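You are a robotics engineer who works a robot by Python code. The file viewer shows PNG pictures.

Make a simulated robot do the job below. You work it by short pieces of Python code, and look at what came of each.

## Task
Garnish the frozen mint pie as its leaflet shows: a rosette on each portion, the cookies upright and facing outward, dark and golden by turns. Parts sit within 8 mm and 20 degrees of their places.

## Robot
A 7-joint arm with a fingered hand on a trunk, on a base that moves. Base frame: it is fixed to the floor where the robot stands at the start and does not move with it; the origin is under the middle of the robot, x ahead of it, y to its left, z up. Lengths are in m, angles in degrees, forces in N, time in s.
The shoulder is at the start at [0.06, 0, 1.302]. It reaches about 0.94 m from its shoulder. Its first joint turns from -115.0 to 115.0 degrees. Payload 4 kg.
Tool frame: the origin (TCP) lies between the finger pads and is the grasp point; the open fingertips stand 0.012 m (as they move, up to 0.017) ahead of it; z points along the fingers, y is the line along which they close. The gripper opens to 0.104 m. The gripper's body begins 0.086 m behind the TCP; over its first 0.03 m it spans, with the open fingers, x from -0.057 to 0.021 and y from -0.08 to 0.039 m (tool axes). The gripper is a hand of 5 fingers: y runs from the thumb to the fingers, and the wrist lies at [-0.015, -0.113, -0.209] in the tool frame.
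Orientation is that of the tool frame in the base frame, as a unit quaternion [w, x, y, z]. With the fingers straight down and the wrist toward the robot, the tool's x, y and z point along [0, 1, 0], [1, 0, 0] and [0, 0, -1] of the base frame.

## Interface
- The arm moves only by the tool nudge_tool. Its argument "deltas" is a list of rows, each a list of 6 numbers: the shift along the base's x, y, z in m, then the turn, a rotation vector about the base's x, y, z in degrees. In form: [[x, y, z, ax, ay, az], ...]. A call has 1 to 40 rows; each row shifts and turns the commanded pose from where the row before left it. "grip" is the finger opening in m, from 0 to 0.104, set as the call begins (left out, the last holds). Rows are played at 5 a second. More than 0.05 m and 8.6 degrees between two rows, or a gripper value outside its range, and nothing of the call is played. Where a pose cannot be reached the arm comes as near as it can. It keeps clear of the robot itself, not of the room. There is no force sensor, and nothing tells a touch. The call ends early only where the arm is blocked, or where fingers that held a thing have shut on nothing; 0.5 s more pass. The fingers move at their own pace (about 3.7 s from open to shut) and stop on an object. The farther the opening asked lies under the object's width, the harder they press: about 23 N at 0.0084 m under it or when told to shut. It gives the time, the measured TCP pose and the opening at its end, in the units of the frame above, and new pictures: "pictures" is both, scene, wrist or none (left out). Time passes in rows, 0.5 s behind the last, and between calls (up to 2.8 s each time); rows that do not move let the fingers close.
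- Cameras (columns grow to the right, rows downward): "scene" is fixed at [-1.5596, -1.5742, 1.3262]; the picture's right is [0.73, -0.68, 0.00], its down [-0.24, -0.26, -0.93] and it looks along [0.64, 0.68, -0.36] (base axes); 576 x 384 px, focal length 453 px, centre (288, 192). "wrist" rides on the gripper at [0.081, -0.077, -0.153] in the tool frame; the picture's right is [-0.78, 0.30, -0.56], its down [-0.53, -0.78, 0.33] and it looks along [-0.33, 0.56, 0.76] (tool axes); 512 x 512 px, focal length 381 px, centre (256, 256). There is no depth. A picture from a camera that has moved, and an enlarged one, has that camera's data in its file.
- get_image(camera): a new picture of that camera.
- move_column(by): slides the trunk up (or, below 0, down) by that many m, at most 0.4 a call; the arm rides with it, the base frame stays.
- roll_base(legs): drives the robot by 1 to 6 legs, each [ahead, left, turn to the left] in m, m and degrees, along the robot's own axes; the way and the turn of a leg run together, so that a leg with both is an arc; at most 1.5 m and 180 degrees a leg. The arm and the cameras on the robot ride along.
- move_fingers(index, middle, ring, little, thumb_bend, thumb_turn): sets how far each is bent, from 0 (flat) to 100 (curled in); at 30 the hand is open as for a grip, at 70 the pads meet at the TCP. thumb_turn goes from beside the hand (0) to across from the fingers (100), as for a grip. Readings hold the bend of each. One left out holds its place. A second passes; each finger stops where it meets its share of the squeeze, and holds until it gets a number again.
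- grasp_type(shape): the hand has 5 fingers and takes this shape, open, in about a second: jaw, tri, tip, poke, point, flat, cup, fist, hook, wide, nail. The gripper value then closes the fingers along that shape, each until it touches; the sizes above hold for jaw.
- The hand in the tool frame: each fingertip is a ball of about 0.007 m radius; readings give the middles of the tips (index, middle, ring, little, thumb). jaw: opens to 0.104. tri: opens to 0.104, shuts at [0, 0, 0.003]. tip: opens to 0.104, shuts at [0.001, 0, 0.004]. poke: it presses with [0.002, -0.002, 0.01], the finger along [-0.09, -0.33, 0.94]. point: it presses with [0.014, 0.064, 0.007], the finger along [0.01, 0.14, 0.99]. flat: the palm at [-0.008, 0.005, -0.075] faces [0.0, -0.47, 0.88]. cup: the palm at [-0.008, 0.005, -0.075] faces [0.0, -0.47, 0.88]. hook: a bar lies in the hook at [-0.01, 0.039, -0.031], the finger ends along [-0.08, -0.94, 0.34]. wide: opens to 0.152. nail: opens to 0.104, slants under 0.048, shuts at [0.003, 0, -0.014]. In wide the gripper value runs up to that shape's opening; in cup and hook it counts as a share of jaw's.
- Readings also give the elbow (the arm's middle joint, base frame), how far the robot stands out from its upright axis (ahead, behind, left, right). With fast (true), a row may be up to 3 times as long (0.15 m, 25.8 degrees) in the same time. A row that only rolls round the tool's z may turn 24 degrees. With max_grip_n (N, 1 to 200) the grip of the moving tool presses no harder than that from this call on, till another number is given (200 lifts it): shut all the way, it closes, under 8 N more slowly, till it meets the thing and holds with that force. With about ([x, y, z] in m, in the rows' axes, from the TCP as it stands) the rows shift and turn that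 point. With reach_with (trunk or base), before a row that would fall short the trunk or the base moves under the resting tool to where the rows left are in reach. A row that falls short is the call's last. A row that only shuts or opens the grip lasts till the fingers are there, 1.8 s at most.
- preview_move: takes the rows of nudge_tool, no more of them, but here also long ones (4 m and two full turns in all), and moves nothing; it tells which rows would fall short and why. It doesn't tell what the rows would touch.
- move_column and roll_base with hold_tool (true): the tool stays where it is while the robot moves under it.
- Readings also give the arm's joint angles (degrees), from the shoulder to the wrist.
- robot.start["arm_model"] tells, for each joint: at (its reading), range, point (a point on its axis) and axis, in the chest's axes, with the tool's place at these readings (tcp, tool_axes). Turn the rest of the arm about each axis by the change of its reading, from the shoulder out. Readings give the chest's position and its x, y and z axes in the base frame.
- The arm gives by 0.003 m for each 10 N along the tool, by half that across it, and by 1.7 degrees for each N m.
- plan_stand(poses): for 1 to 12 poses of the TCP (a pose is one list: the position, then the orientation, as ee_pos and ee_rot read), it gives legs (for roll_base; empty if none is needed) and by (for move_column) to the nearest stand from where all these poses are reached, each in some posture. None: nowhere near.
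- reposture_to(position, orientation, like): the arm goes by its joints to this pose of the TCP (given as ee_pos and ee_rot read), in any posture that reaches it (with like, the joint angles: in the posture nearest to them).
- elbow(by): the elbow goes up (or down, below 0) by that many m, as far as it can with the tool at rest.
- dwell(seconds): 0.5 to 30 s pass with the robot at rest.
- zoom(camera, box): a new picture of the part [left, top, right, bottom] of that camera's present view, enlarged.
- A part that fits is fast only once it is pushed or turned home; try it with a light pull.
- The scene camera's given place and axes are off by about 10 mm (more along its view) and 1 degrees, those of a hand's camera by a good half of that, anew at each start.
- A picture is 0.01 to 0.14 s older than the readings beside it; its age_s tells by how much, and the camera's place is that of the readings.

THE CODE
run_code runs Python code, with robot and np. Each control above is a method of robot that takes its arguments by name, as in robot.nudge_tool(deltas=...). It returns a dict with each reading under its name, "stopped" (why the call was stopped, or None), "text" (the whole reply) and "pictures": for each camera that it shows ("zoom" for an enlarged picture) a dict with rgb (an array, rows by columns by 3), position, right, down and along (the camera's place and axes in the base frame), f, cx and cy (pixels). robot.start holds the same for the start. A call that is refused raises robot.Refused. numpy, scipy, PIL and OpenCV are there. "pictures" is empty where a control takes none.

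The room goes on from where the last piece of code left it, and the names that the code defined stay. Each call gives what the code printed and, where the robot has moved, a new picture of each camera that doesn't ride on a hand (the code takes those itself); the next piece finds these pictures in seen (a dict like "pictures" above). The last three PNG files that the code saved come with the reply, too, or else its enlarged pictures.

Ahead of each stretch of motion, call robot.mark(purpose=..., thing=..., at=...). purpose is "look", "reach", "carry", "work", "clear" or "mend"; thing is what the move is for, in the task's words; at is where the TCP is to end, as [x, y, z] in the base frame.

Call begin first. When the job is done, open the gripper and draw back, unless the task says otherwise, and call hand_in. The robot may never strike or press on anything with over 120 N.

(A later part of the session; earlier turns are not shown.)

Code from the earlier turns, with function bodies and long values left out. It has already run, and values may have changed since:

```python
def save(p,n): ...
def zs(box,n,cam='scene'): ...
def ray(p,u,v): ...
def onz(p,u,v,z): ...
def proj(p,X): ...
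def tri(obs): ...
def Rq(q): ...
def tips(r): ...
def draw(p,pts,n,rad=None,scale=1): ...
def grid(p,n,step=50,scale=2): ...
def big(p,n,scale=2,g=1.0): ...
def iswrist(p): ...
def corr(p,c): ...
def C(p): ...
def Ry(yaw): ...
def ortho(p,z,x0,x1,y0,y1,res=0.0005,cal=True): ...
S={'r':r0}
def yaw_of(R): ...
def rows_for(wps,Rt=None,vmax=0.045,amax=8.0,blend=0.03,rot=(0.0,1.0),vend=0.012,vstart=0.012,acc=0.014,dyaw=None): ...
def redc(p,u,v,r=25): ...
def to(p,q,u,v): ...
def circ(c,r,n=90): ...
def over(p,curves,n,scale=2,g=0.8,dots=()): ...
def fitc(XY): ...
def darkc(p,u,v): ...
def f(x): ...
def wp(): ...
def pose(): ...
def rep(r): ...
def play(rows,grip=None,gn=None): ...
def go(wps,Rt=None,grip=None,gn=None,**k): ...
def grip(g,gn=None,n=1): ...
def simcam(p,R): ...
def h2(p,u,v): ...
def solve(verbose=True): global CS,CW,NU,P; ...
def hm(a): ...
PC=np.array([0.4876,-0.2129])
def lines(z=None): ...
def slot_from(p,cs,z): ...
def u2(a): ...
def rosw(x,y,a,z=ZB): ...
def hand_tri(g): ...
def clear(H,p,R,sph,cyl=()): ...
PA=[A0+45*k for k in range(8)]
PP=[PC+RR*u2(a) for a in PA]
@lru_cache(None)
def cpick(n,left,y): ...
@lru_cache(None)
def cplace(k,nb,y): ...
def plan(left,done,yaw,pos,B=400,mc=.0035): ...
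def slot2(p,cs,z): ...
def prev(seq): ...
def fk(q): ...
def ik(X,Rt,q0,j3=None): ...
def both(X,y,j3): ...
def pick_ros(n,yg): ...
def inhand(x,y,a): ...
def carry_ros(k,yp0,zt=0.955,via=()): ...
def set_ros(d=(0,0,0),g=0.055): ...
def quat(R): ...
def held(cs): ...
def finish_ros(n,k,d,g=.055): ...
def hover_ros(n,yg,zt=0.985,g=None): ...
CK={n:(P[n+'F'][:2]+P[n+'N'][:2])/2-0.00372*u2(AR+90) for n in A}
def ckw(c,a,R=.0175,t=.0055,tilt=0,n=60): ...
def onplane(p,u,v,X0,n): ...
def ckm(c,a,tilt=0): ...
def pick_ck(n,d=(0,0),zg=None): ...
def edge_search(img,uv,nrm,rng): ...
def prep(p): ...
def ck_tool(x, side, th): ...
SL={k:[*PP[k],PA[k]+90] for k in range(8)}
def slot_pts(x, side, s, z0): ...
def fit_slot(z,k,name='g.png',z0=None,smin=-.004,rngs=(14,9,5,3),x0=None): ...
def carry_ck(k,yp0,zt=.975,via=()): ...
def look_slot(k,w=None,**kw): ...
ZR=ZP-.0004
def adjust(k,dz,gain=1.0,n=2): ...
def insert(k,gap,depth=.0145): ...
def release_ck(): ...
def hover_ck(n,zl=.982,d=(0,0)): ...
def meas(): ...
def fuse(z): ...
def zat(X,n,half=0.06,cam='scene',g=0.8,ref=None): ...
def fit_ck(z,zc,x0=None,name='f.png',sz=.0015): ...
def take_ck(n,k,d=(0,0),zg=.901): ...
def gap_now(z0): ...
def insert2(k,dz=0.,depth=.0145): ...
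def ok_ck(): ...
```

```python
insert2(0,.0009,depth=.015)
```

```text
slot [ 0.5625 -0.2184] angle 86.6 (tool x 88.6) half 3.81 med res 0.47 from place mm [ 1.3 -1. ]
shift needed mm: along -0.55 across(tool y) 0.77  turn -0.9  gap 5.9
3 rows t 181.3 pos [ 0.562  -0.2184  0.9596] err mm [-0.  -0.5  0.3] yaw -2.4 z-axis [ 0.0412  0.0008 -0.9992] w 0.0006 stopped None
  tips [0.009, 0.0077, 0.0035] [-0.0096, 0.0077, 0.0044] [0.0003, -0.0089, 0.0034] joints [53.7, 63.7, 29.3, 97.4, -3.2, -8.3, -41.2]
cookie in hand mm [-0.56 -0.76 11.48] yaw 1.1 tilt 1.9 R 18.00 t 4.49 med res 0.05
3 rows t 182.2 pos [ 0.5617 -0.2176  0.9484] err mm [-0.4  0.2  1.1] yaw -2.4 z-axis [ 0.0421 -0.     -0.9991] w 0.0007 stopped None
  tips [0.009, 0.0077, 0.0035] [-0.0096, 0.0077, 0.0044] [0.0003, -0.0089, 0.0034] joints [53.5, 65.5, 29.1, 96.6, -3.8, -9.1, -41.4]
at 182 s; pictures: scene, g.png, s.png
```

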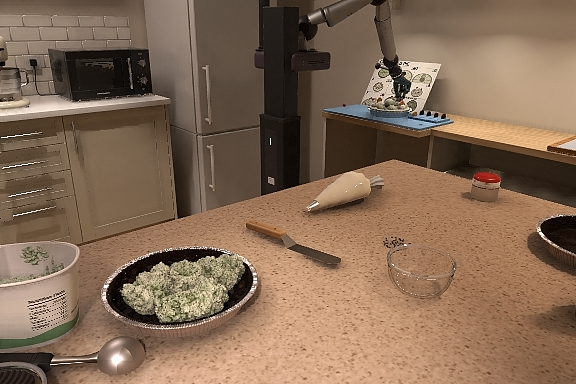

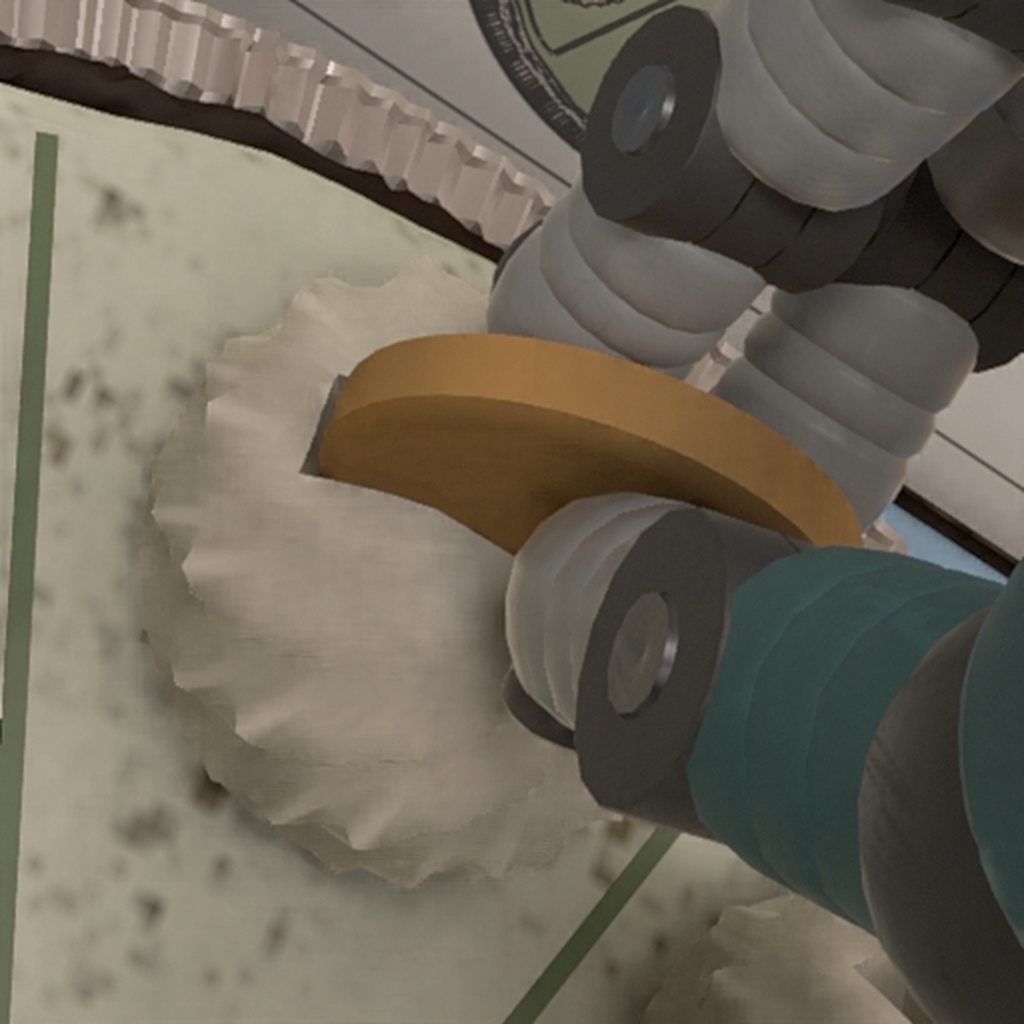

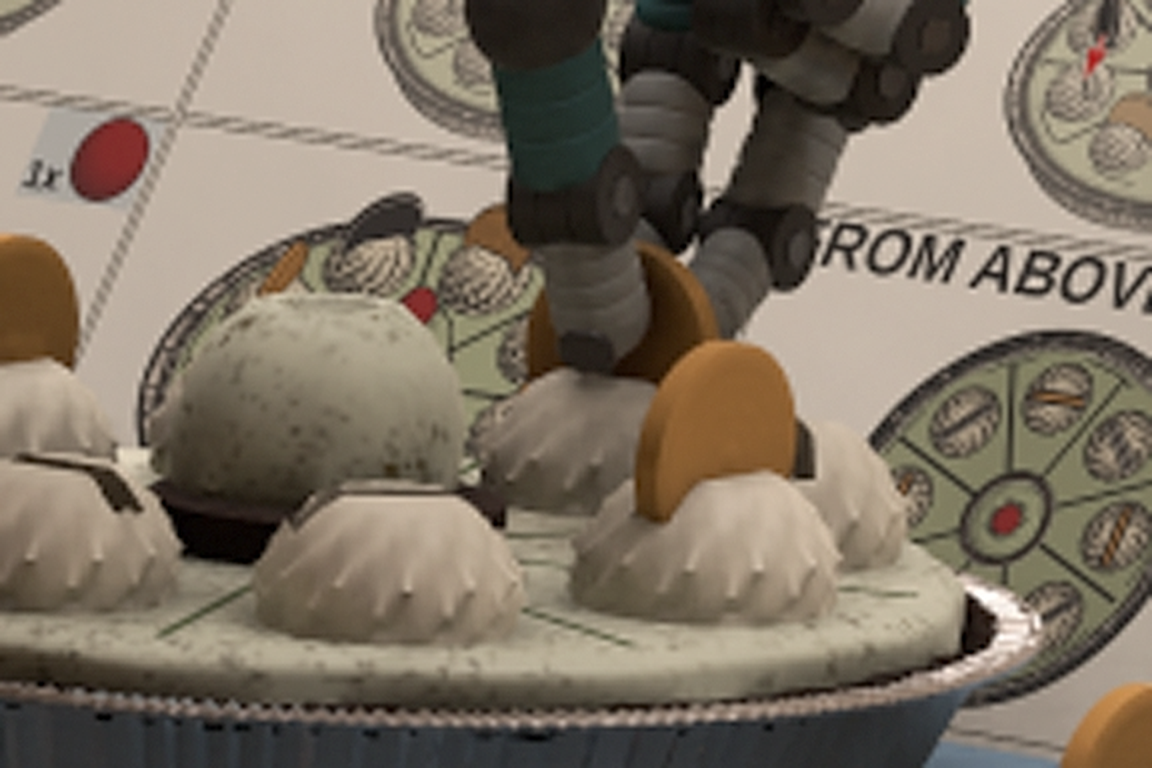

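```python
def release_ck(g=.018):
    robot.mark(purpose='clear',thing=S['thing'],at=(pose()[0]+[0,0,.03]).tolist())
    w=grip(g); S['zRel']=zat(meas()[0]-[0,0,.02],'r.png',half=.035,cam='wrist',ref=w)
release_ck(.0145)
wH,zH=hover_ck('G1',zl=.988,d=(0,0))
zq=zat([.5,-.345,.91],None,half=.04); over(zq,[circ([*PC,.905],.1156)],'t.png')
```

```text
1 rows t 183.7 pos [ 0.5617 -0.2176  0.9482] err mm [-0.4  0.3  0.9] yaw -2.4 z-axis [ 0.0421  0.0001 -0.9991] w 0.0138 stopped None
  tips [0.0085, 0.0149, 0.0043] [-0.0095, 0.0138, 0.0036] [-0.0004, -0.0143, 0.0031] joints [53.5, 65.6, 29.1, 96.6, -3.8, -9.1, -41.4]
17 rows t 187.6 pos [ 0.5    -0.3573  0.928 ] err mm [-0.5  0.2  1. ] yaw -93.7 z-axis [ 0.0004  0.0009 -1.    ] w 0.0138 stopped None
  tips [0.0085, 0.0149, 0.0043] [-0.0095, 0.0138, 0.0036] [-0.0004, -0.0143, 0.0031] joints [23.3, 66.9, -8.7, 83.8, 117.1, -29.3, -55.9]
at 188 s; pictures: scene, h.png, s.png, t.png
```

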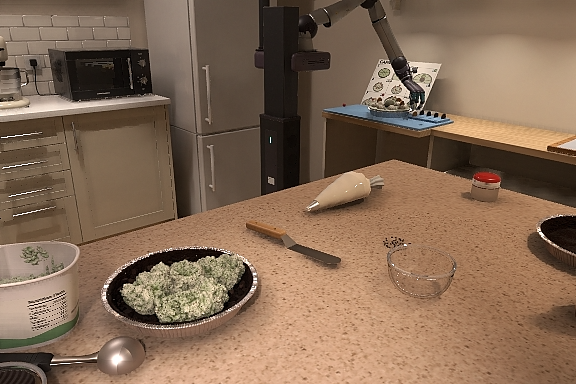

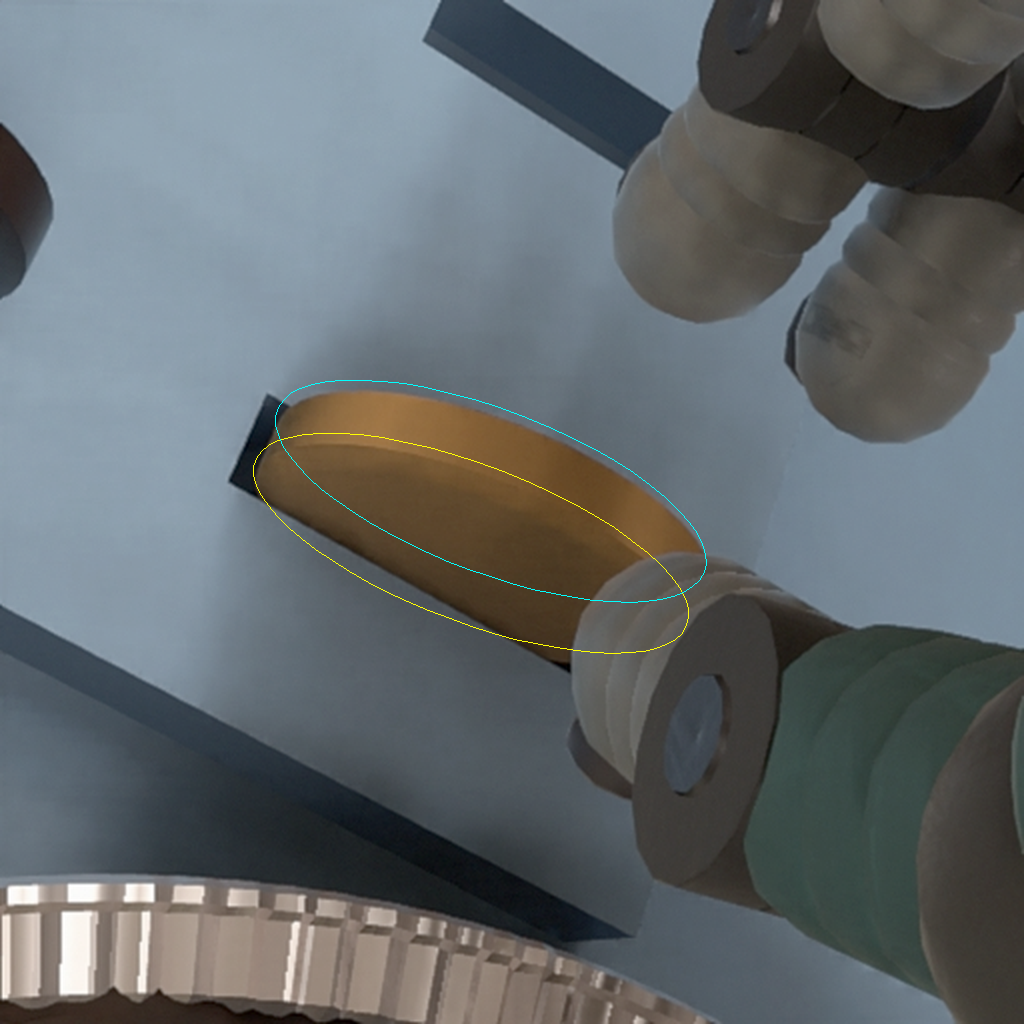

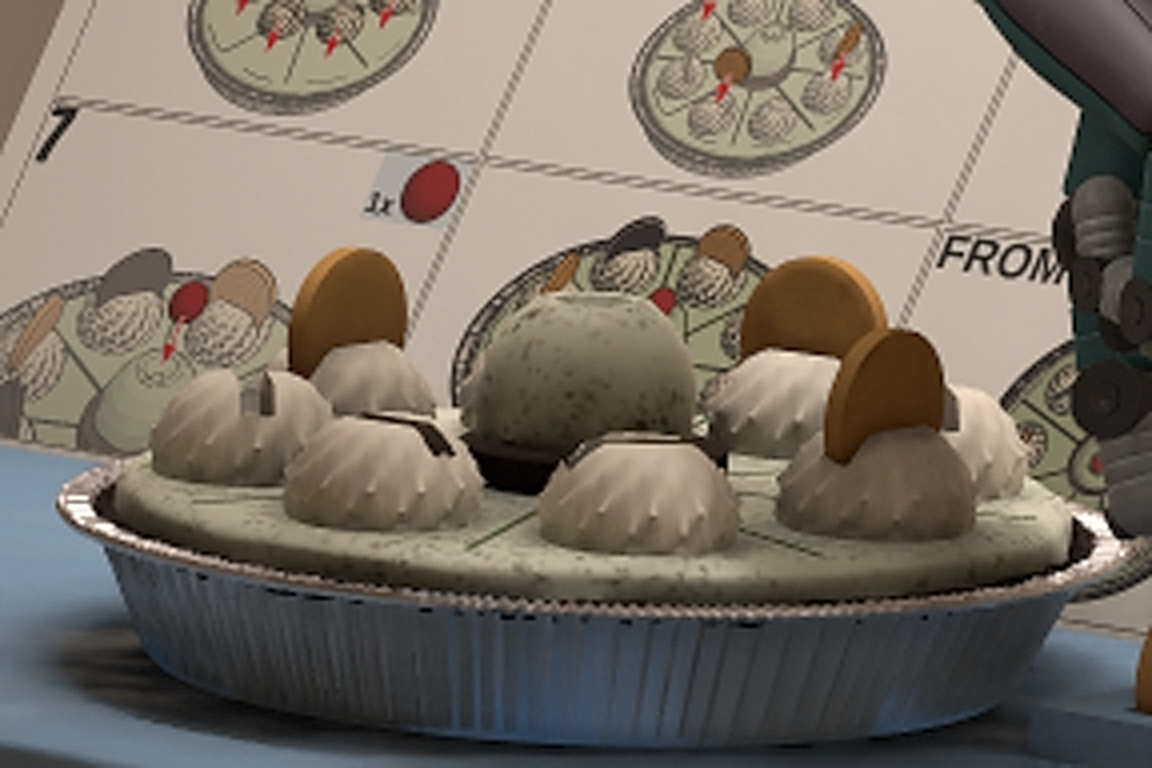

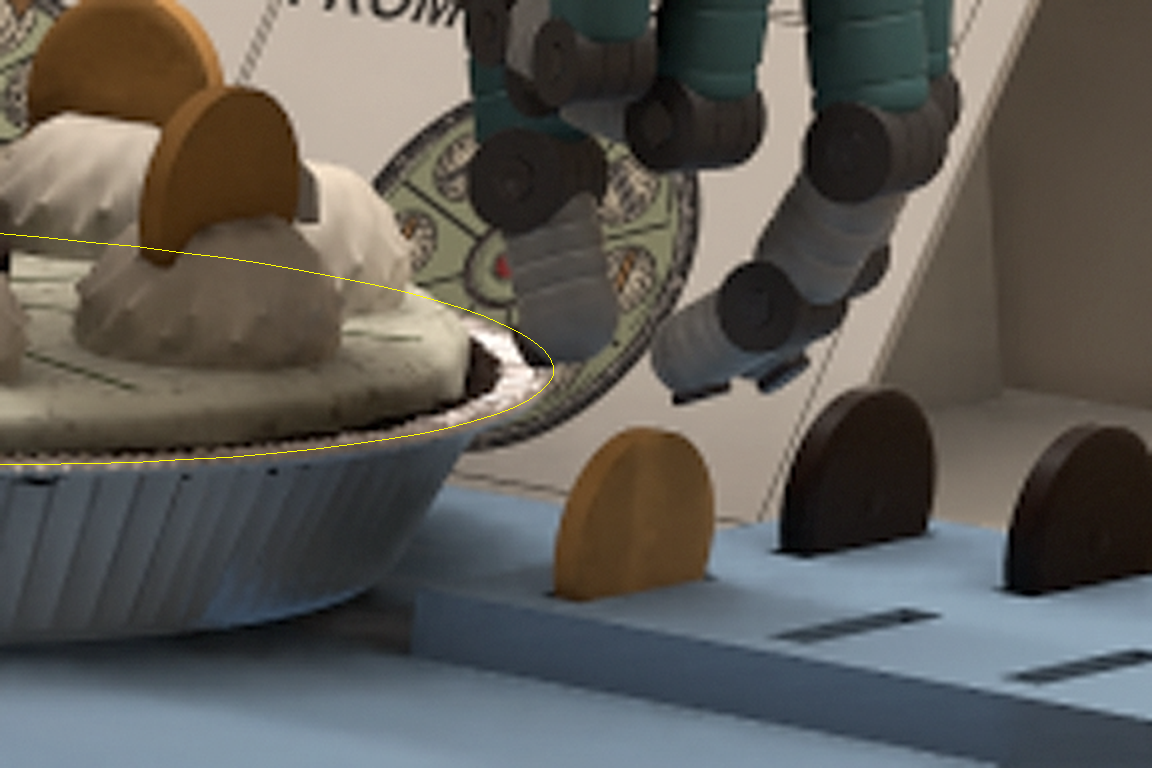

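```python
take_ck('G1',4,(0,.0003))
assert ok_ck()
SL[4]=[PP[4][0]-.001,PP[4][1]-.0005,PA[4]+90]
carry_ck(4,-3,zt=1.003)
```

```text
3 rows t 188.6 pos [ 0.5018 -0.3575  0.9025] err mm [ 1.3 -0.3  1.5] yaw -93.7 z-axis [ 0.0005  0.     -1.    ] w 0.0138 stopped None
  tips [0.0085, 0.0149, 0.0043] [-0.0095, 0.0138, 0.0036] [-0.0004, -0.0143, 0.0031] joints [22.1, 70.9, -10.3, 81.5, 117.2, -27.7, -53.9]
1 rows t 190.0 pos [ 0.5015 -0.3573  0.9023] err mm [ 1.  -0.1  1.3] yaw -93.6 z-axis [-0.0017  0.0011 -1.    ] w 0.0 stopped None
  tips [0.0093, 0.0086, 0.0047] [-0.0083, 0.0083, 0.0053] [0.0001, -0.0084, 0.0026] joints [22.1, 71.0, -10.4, 81.6, 117.2, -27.7, -53.8]
3 rows t 191.3 pos [ 0.5011 -0.3562  0.9293] err mm [0.6 1.  0.3] yaw -93.6 z-axis [-0.0005  0.0007 -1.    ] w 0.0 stopped None
  tips [0.0093, 0.0086, 0.0047] [-0.0083, 0.0083, 0.0053] [0.0001, -0.0084, 0.0026] joints [23.0, 66.8, -9.1, 83.9, 117.5, -29.1, -56.0]
cookie in hand mm [-0.76 -0.43 13.06] yaw 2.4 tilt 2.0 R 18.00 t 4.46 med res 0.08
Traceback (most recent call last):
  File "code81", line 3, in <module>
    assert ok_ck()
           ~~~~~^^
AssertionError
at 191 s; pictures: scene, s.png, h.png
```

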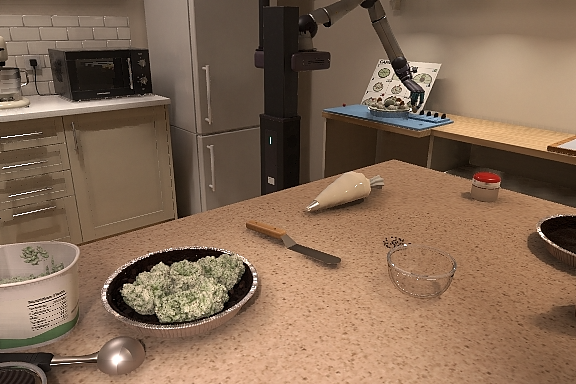

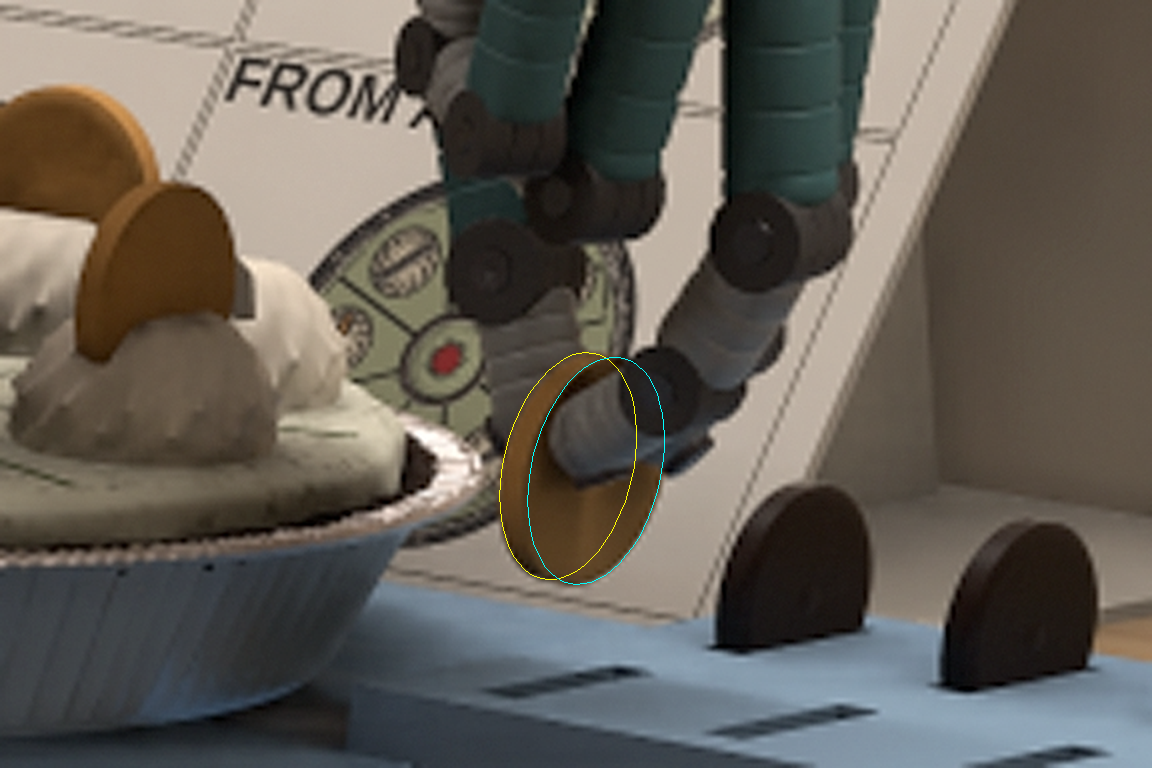

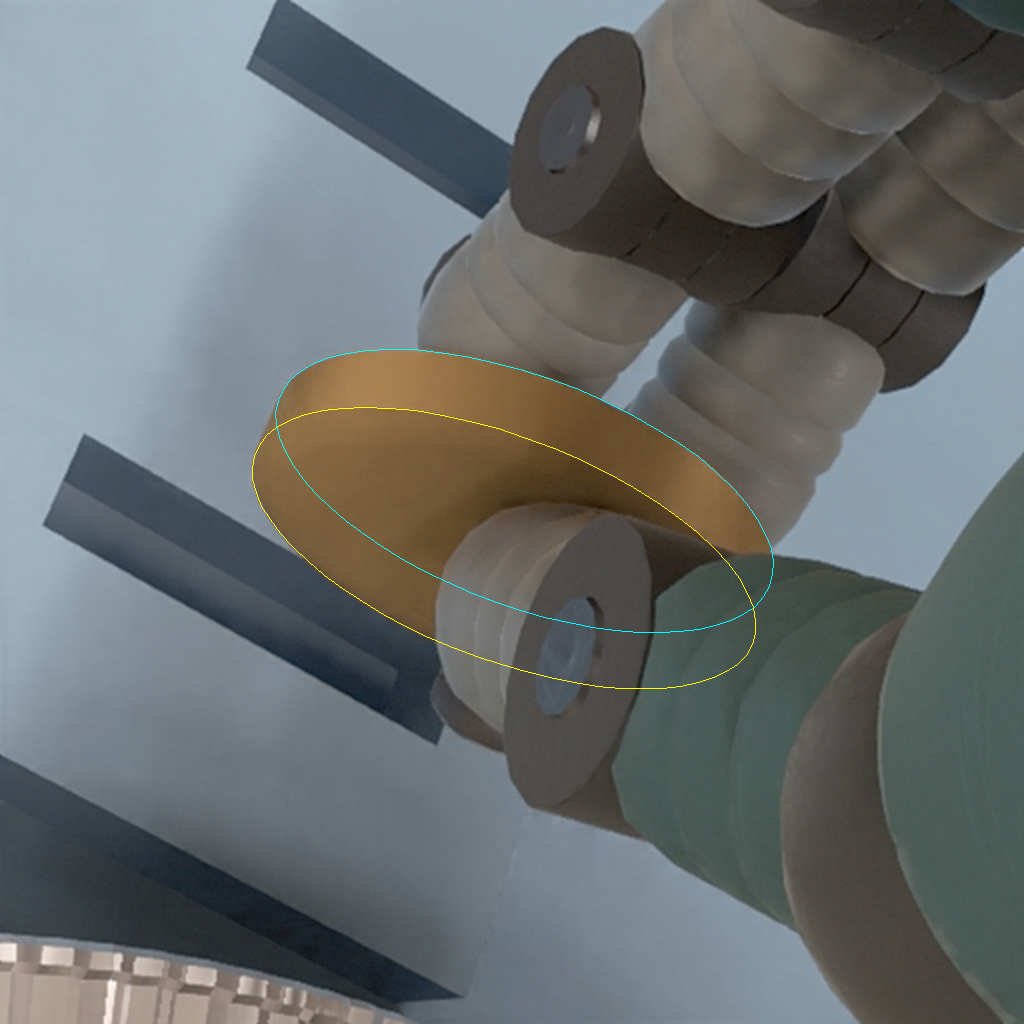

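```python
def ok_ck(): x=S['xk']; return abs(x[0])<.003 and abs(x[1])<.003 and .009<x[2]<.0145 and abs(x[3])<5 and abs(x[4])<6 and abs(x[6]-.0045)<.00015
SL[4]=[PP[4][0]-.001,PP[4][1]-.0005,PA[4]+90]
carry_ck(4,-3,zt=1.003)
```

```text
yaw -3.5500000000000114 [ 0.413  -0.2081  0.9695]
16 rows t 195.0 pos [ 0.4129 -0.2081  0.9699] err mm [-0.1 -0.   0.4] yaw -1.2 z-axis [ 0.0313 -0.0019 -0.9995] w 0.0 stopped None
  tips [0.0093, 0.0086, 0.0047] [-0.0083, 0.0083, 0.0053] [0.0001, -0.0084, 0.0026] joints [72.1, 57.5, 30.7, 121.3, -22.0, -18.4, -36.1]
cookie in hand mm [-0.74 -0.51 13.  ] yaw 2.4 tilt 2.5 R 18.00 t 4.48 med res 0.07
slot [ 0.4158 -0.2096] angle 87.6 (tool x 88.8) half 3.77 med res 0.26 from place mm [ 1.7 -1.3]
shift needed mm: along -0.65 across(tool y) 3.22  turn 1.2  gap 4.9
at 195 s; pictures: scene, g.png, s.png
```

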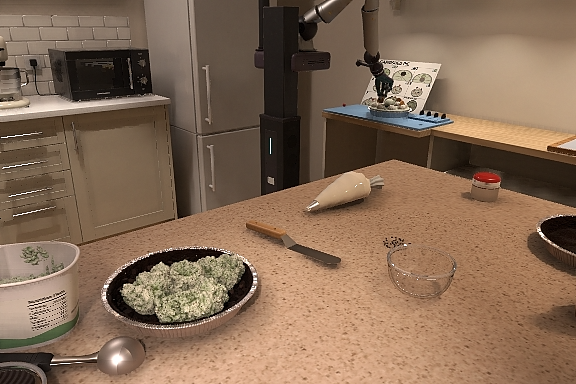

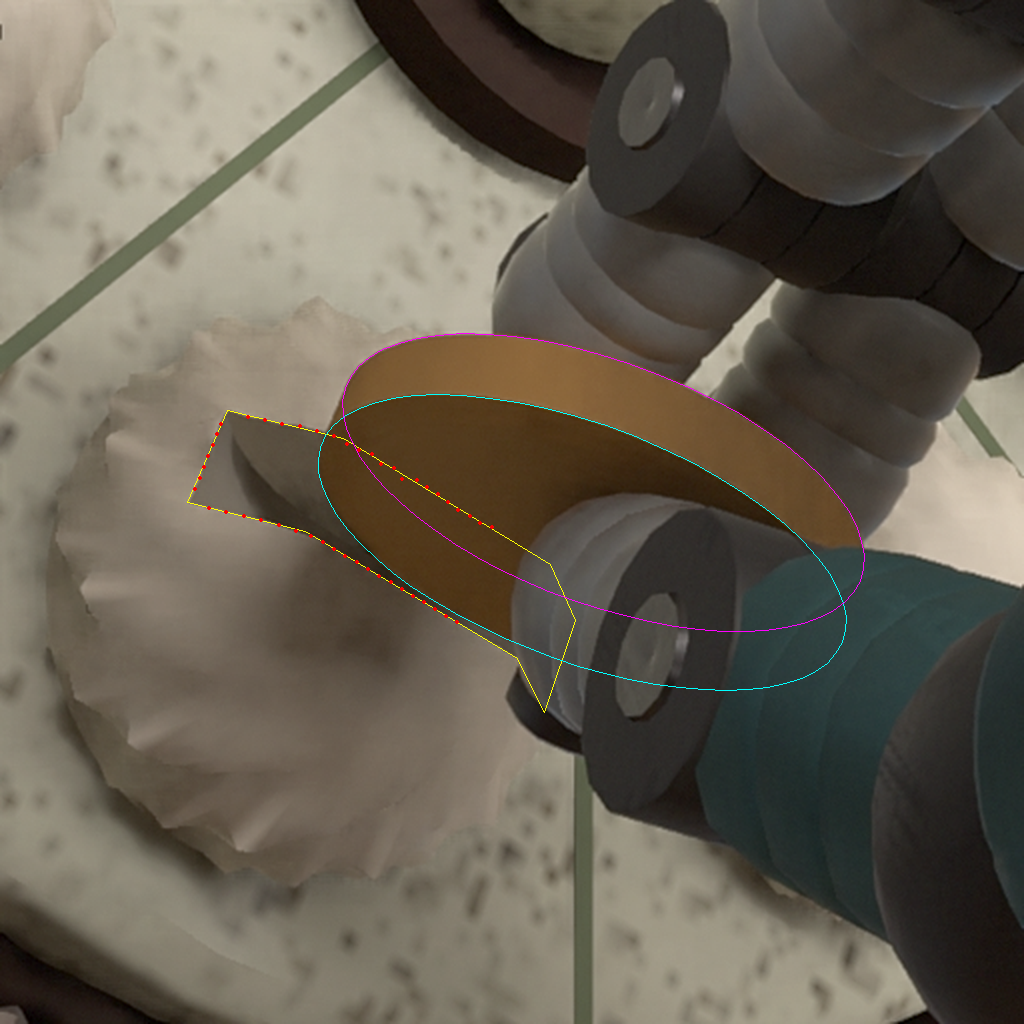

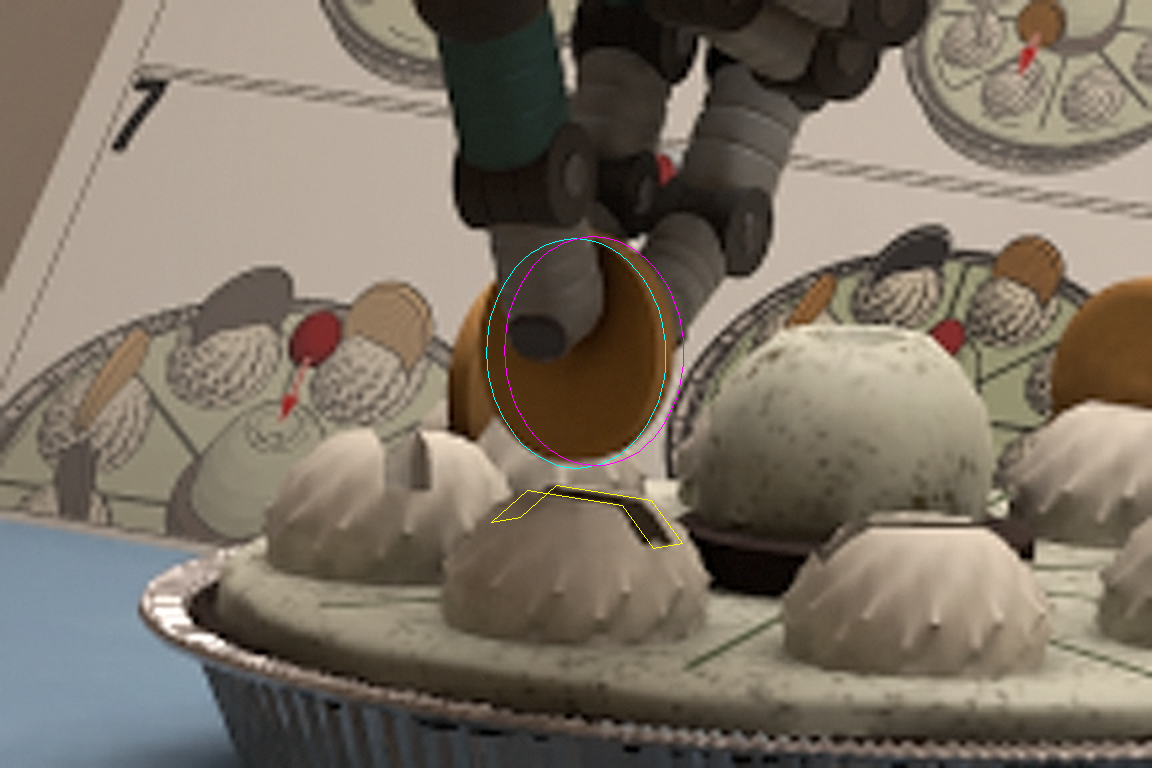

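```python
fit_slot(S['zI'],4,z0=ZR-.0006,name='tmp.bmp'); SL[4]=list(S['xs'][:3])
adjust(4,-.003)
```

```text
slot [ 0.416  -0.2099] angle 87.6 (tool x 88.8) half 3.77 med res 0.27 from place mm [ 2.  -1.5]
shift needed mm: along -0.86 across(tool y) 3.47  turn 1.1  gap 5.5
2 rows t 195.9 pos [ 0.4153 -0.2093  0.9658] err mm [-1.1 -0.3 -0.6] yaw -0.1 z-axis [ 0.0304 -0.0015 -0.9995] w 0.0 stopped None
  tips [0.0093, 0.0086, 0.0047] [-0.0083, 0.0083, 0.0053] [0.0001, -0.0084, 0.0026] joints [72.2, 58.4, 31.0, 120.1, -23.1, -17.2, -36.3]
cookie in hand mm [-0.69 -0.59 12.85] yaw 2.5 tilt 2.4 R 18.00 t 4.48 med res 0.04
slot [ 0.4139 -0.2092] angle 87.2 (tool x 89.9) half 3.69 med res 0.31 from place mm [-0.1 -0.9]
shift needed mm: along 0.83 across(tool y) -1.03  turn -0.2  gap 1.1
at 196 s; pictures: scene, g.png, s.png
```

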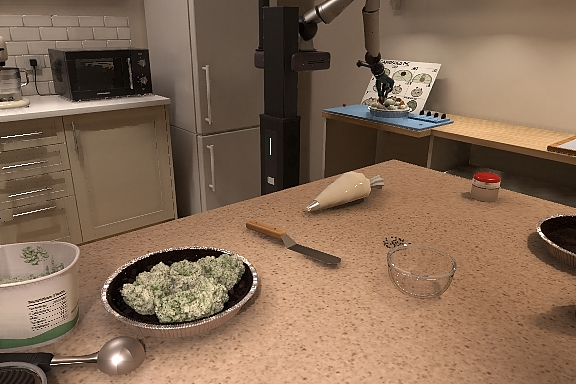

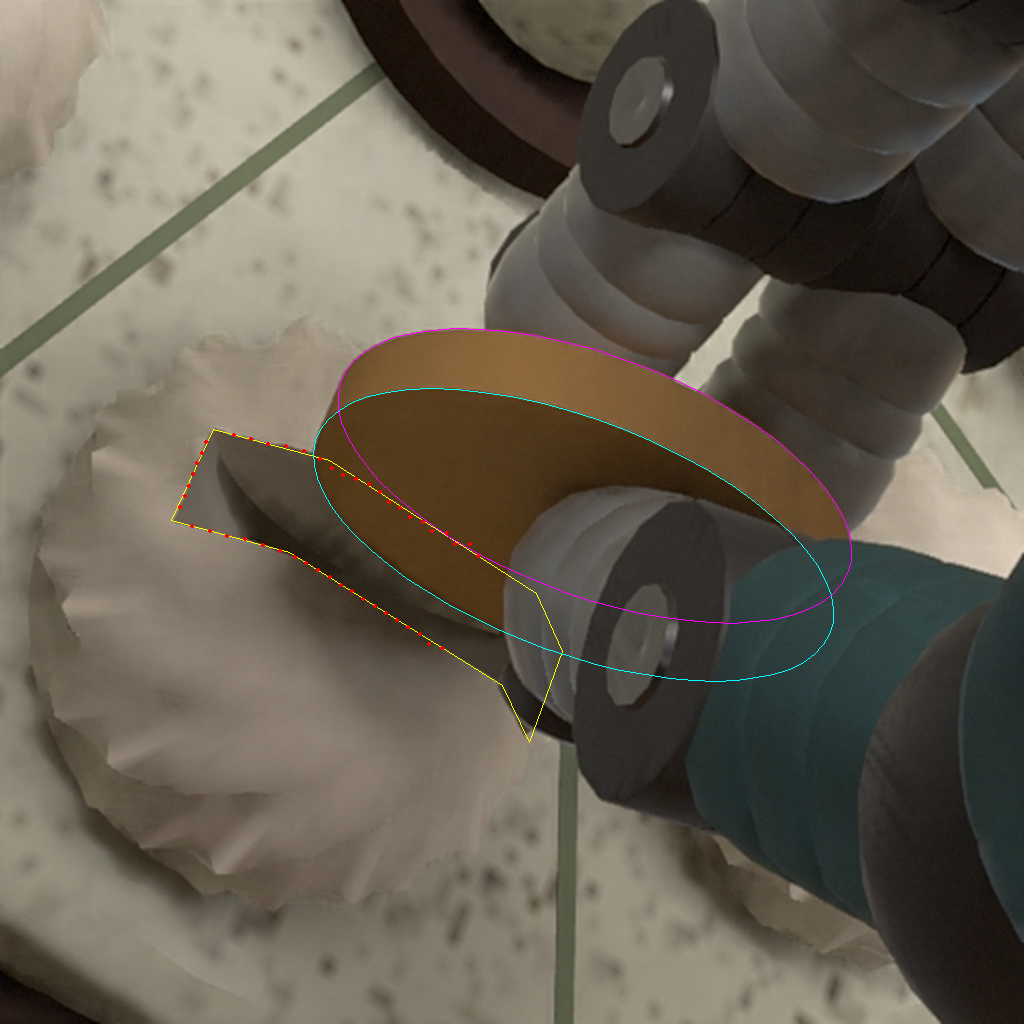

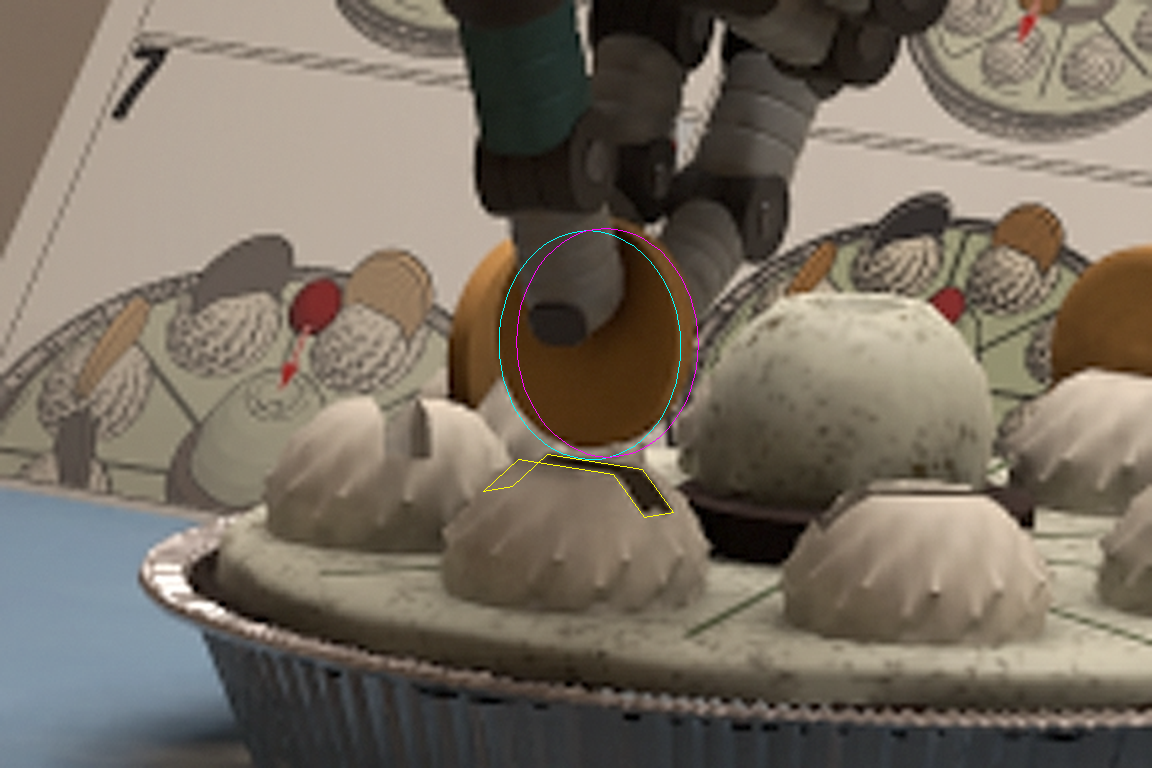

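```python
insert2(4,.0017,depth=.015)
```

```text
slot [ 0.4148 -0.2098] angle 87.5 (tool x 89.9) half 3.76 med res 0.42 from place mm [ 0.7 -1.5]
shift needed mm: along 0.24 across(tool y) -0.19  turn 0.1  gap 2.8
3 rows t 196.9 pos [ 0.4164 -0.2086  0.9616] err mm [0.1 0.3 0.9] yaw -0.1 z-axis [ 0.0302 -0.0005 -0.9995] w 0.0 stopped None
  tips [0.0093, 0.0086, 0.0047] [-0.0081, 0.0071, 0.004] [-0.0005, -0.0092, 0.0036] joints [71.8, 59.2, 30.5, 119.9, -23.1, -17.9, -36.5]
cookie in hand mm [-0.87 -0.33 13.3 ] yaw 2.3 tilt 2.0 R 18.00 t 4.49 med res 0.14
3 rows t 197.9 pos [ 0.416  -0.2087  0.9493] err mm [-0.3  0.1  0.6] yaw -0.0 z-axis [ 0.0297 -0.0001 -0.9996] w 0.0008 stopped None
  tips [0.0083, 0.0081, 0.004] [-0.0081, 0.0071, 0.004] [-0.0005, -0.0092, 0.0036] joints [71.1, 61.3, 29.5, 118.9, -23.5, -19.0, -37.0]
at 198 s; pictures: scene, g.png, s.png
```

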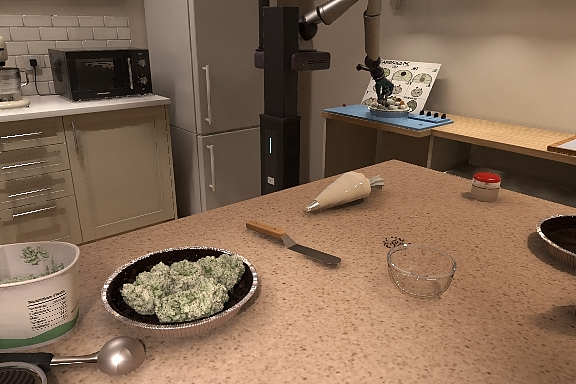

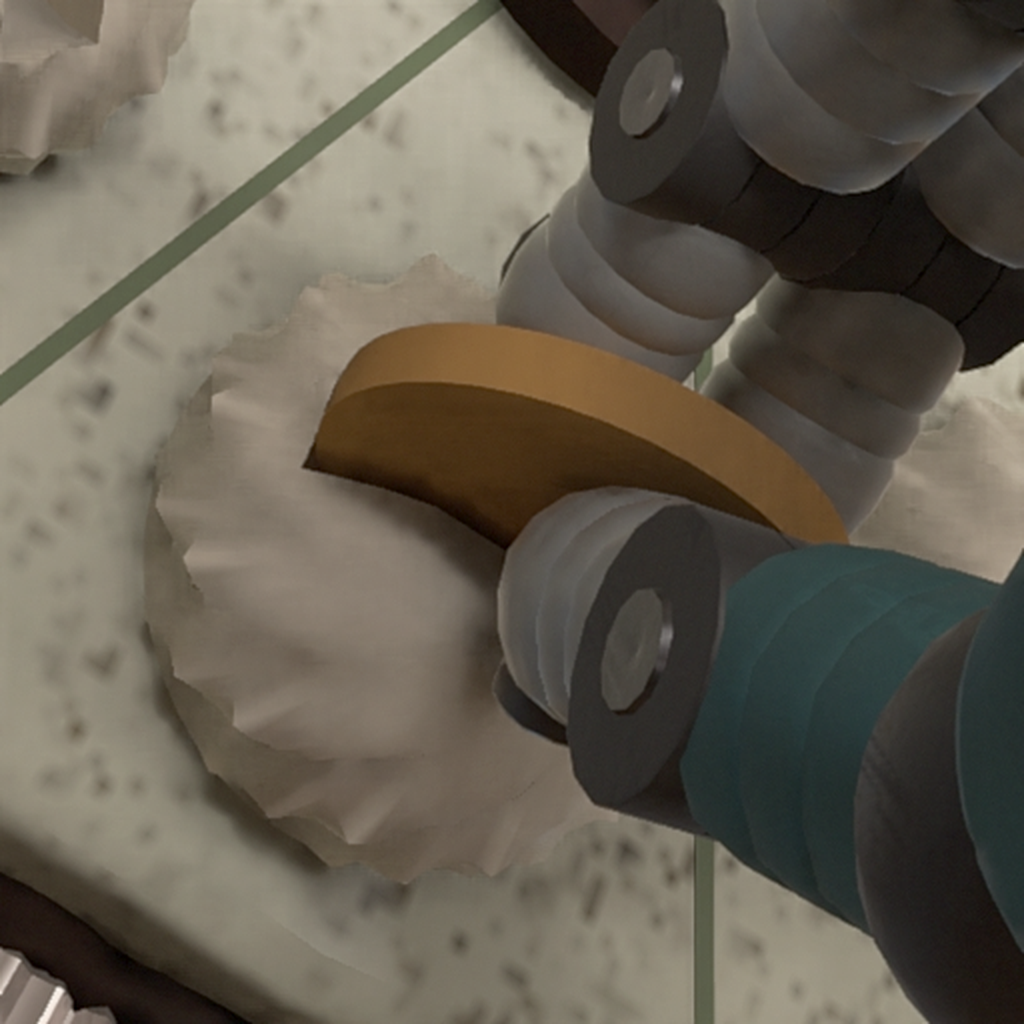

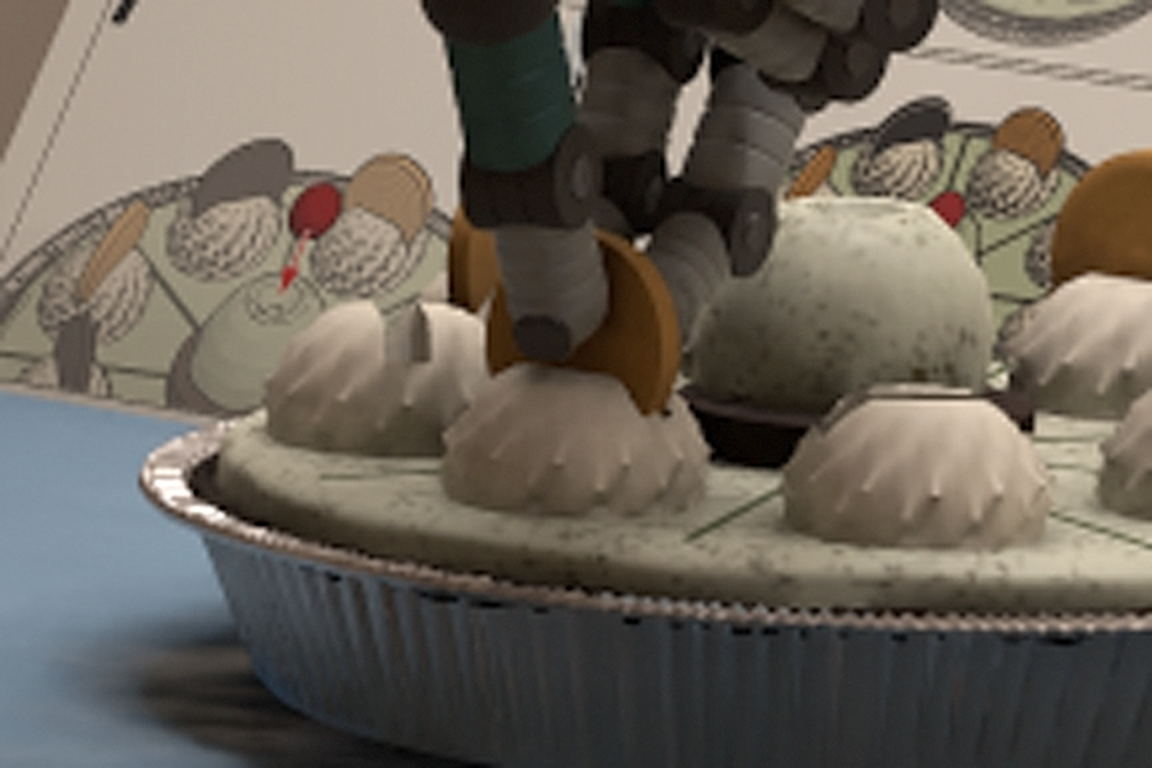

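```python
release_ck()
wP4b=fuse(zs([0,0,320,320],'tmp.bmp','wrist'))
wH,zH=hover_ck('D4',zl=.990,d=(-.0005,.0007))
```

```text
1 rows t 199.4 pos [ 0.416  -0.2086  0.9494] err mm [-0.3  0.2  0.7] yaw -0.0 z-axis [ 0.0299 -0.0004 -0.9996] w 0.0186 stopped None
  tips [0.0081, 0.016, 0.0033] [-0.0099, 0.0167, 0.0041] [0.0003, -0.0174, 0.0026] joints [71.1, 61.3, 29.5, 118.9, -23.4, -19.0, -37.0]
19 rows t 203.7 pos [ 0.552  -0.4867  0.9281] err mm [0.7 0.1 1.1] yaw -93.7 z-axis [ 0.0004  0.005  -1.    ] w 0.0186 stopped None
  tips [0.0081, 0.016, 0.0033] [-0.0099, 0.0167, 0.0041] [0.0003, -0.0174, 0.0026] joints [12.9, 96.6, -69.2, 51.6, 54.8, 39.8, 46.0]
at 204 s; pictures: scene, r.png, h.png, s.png
```

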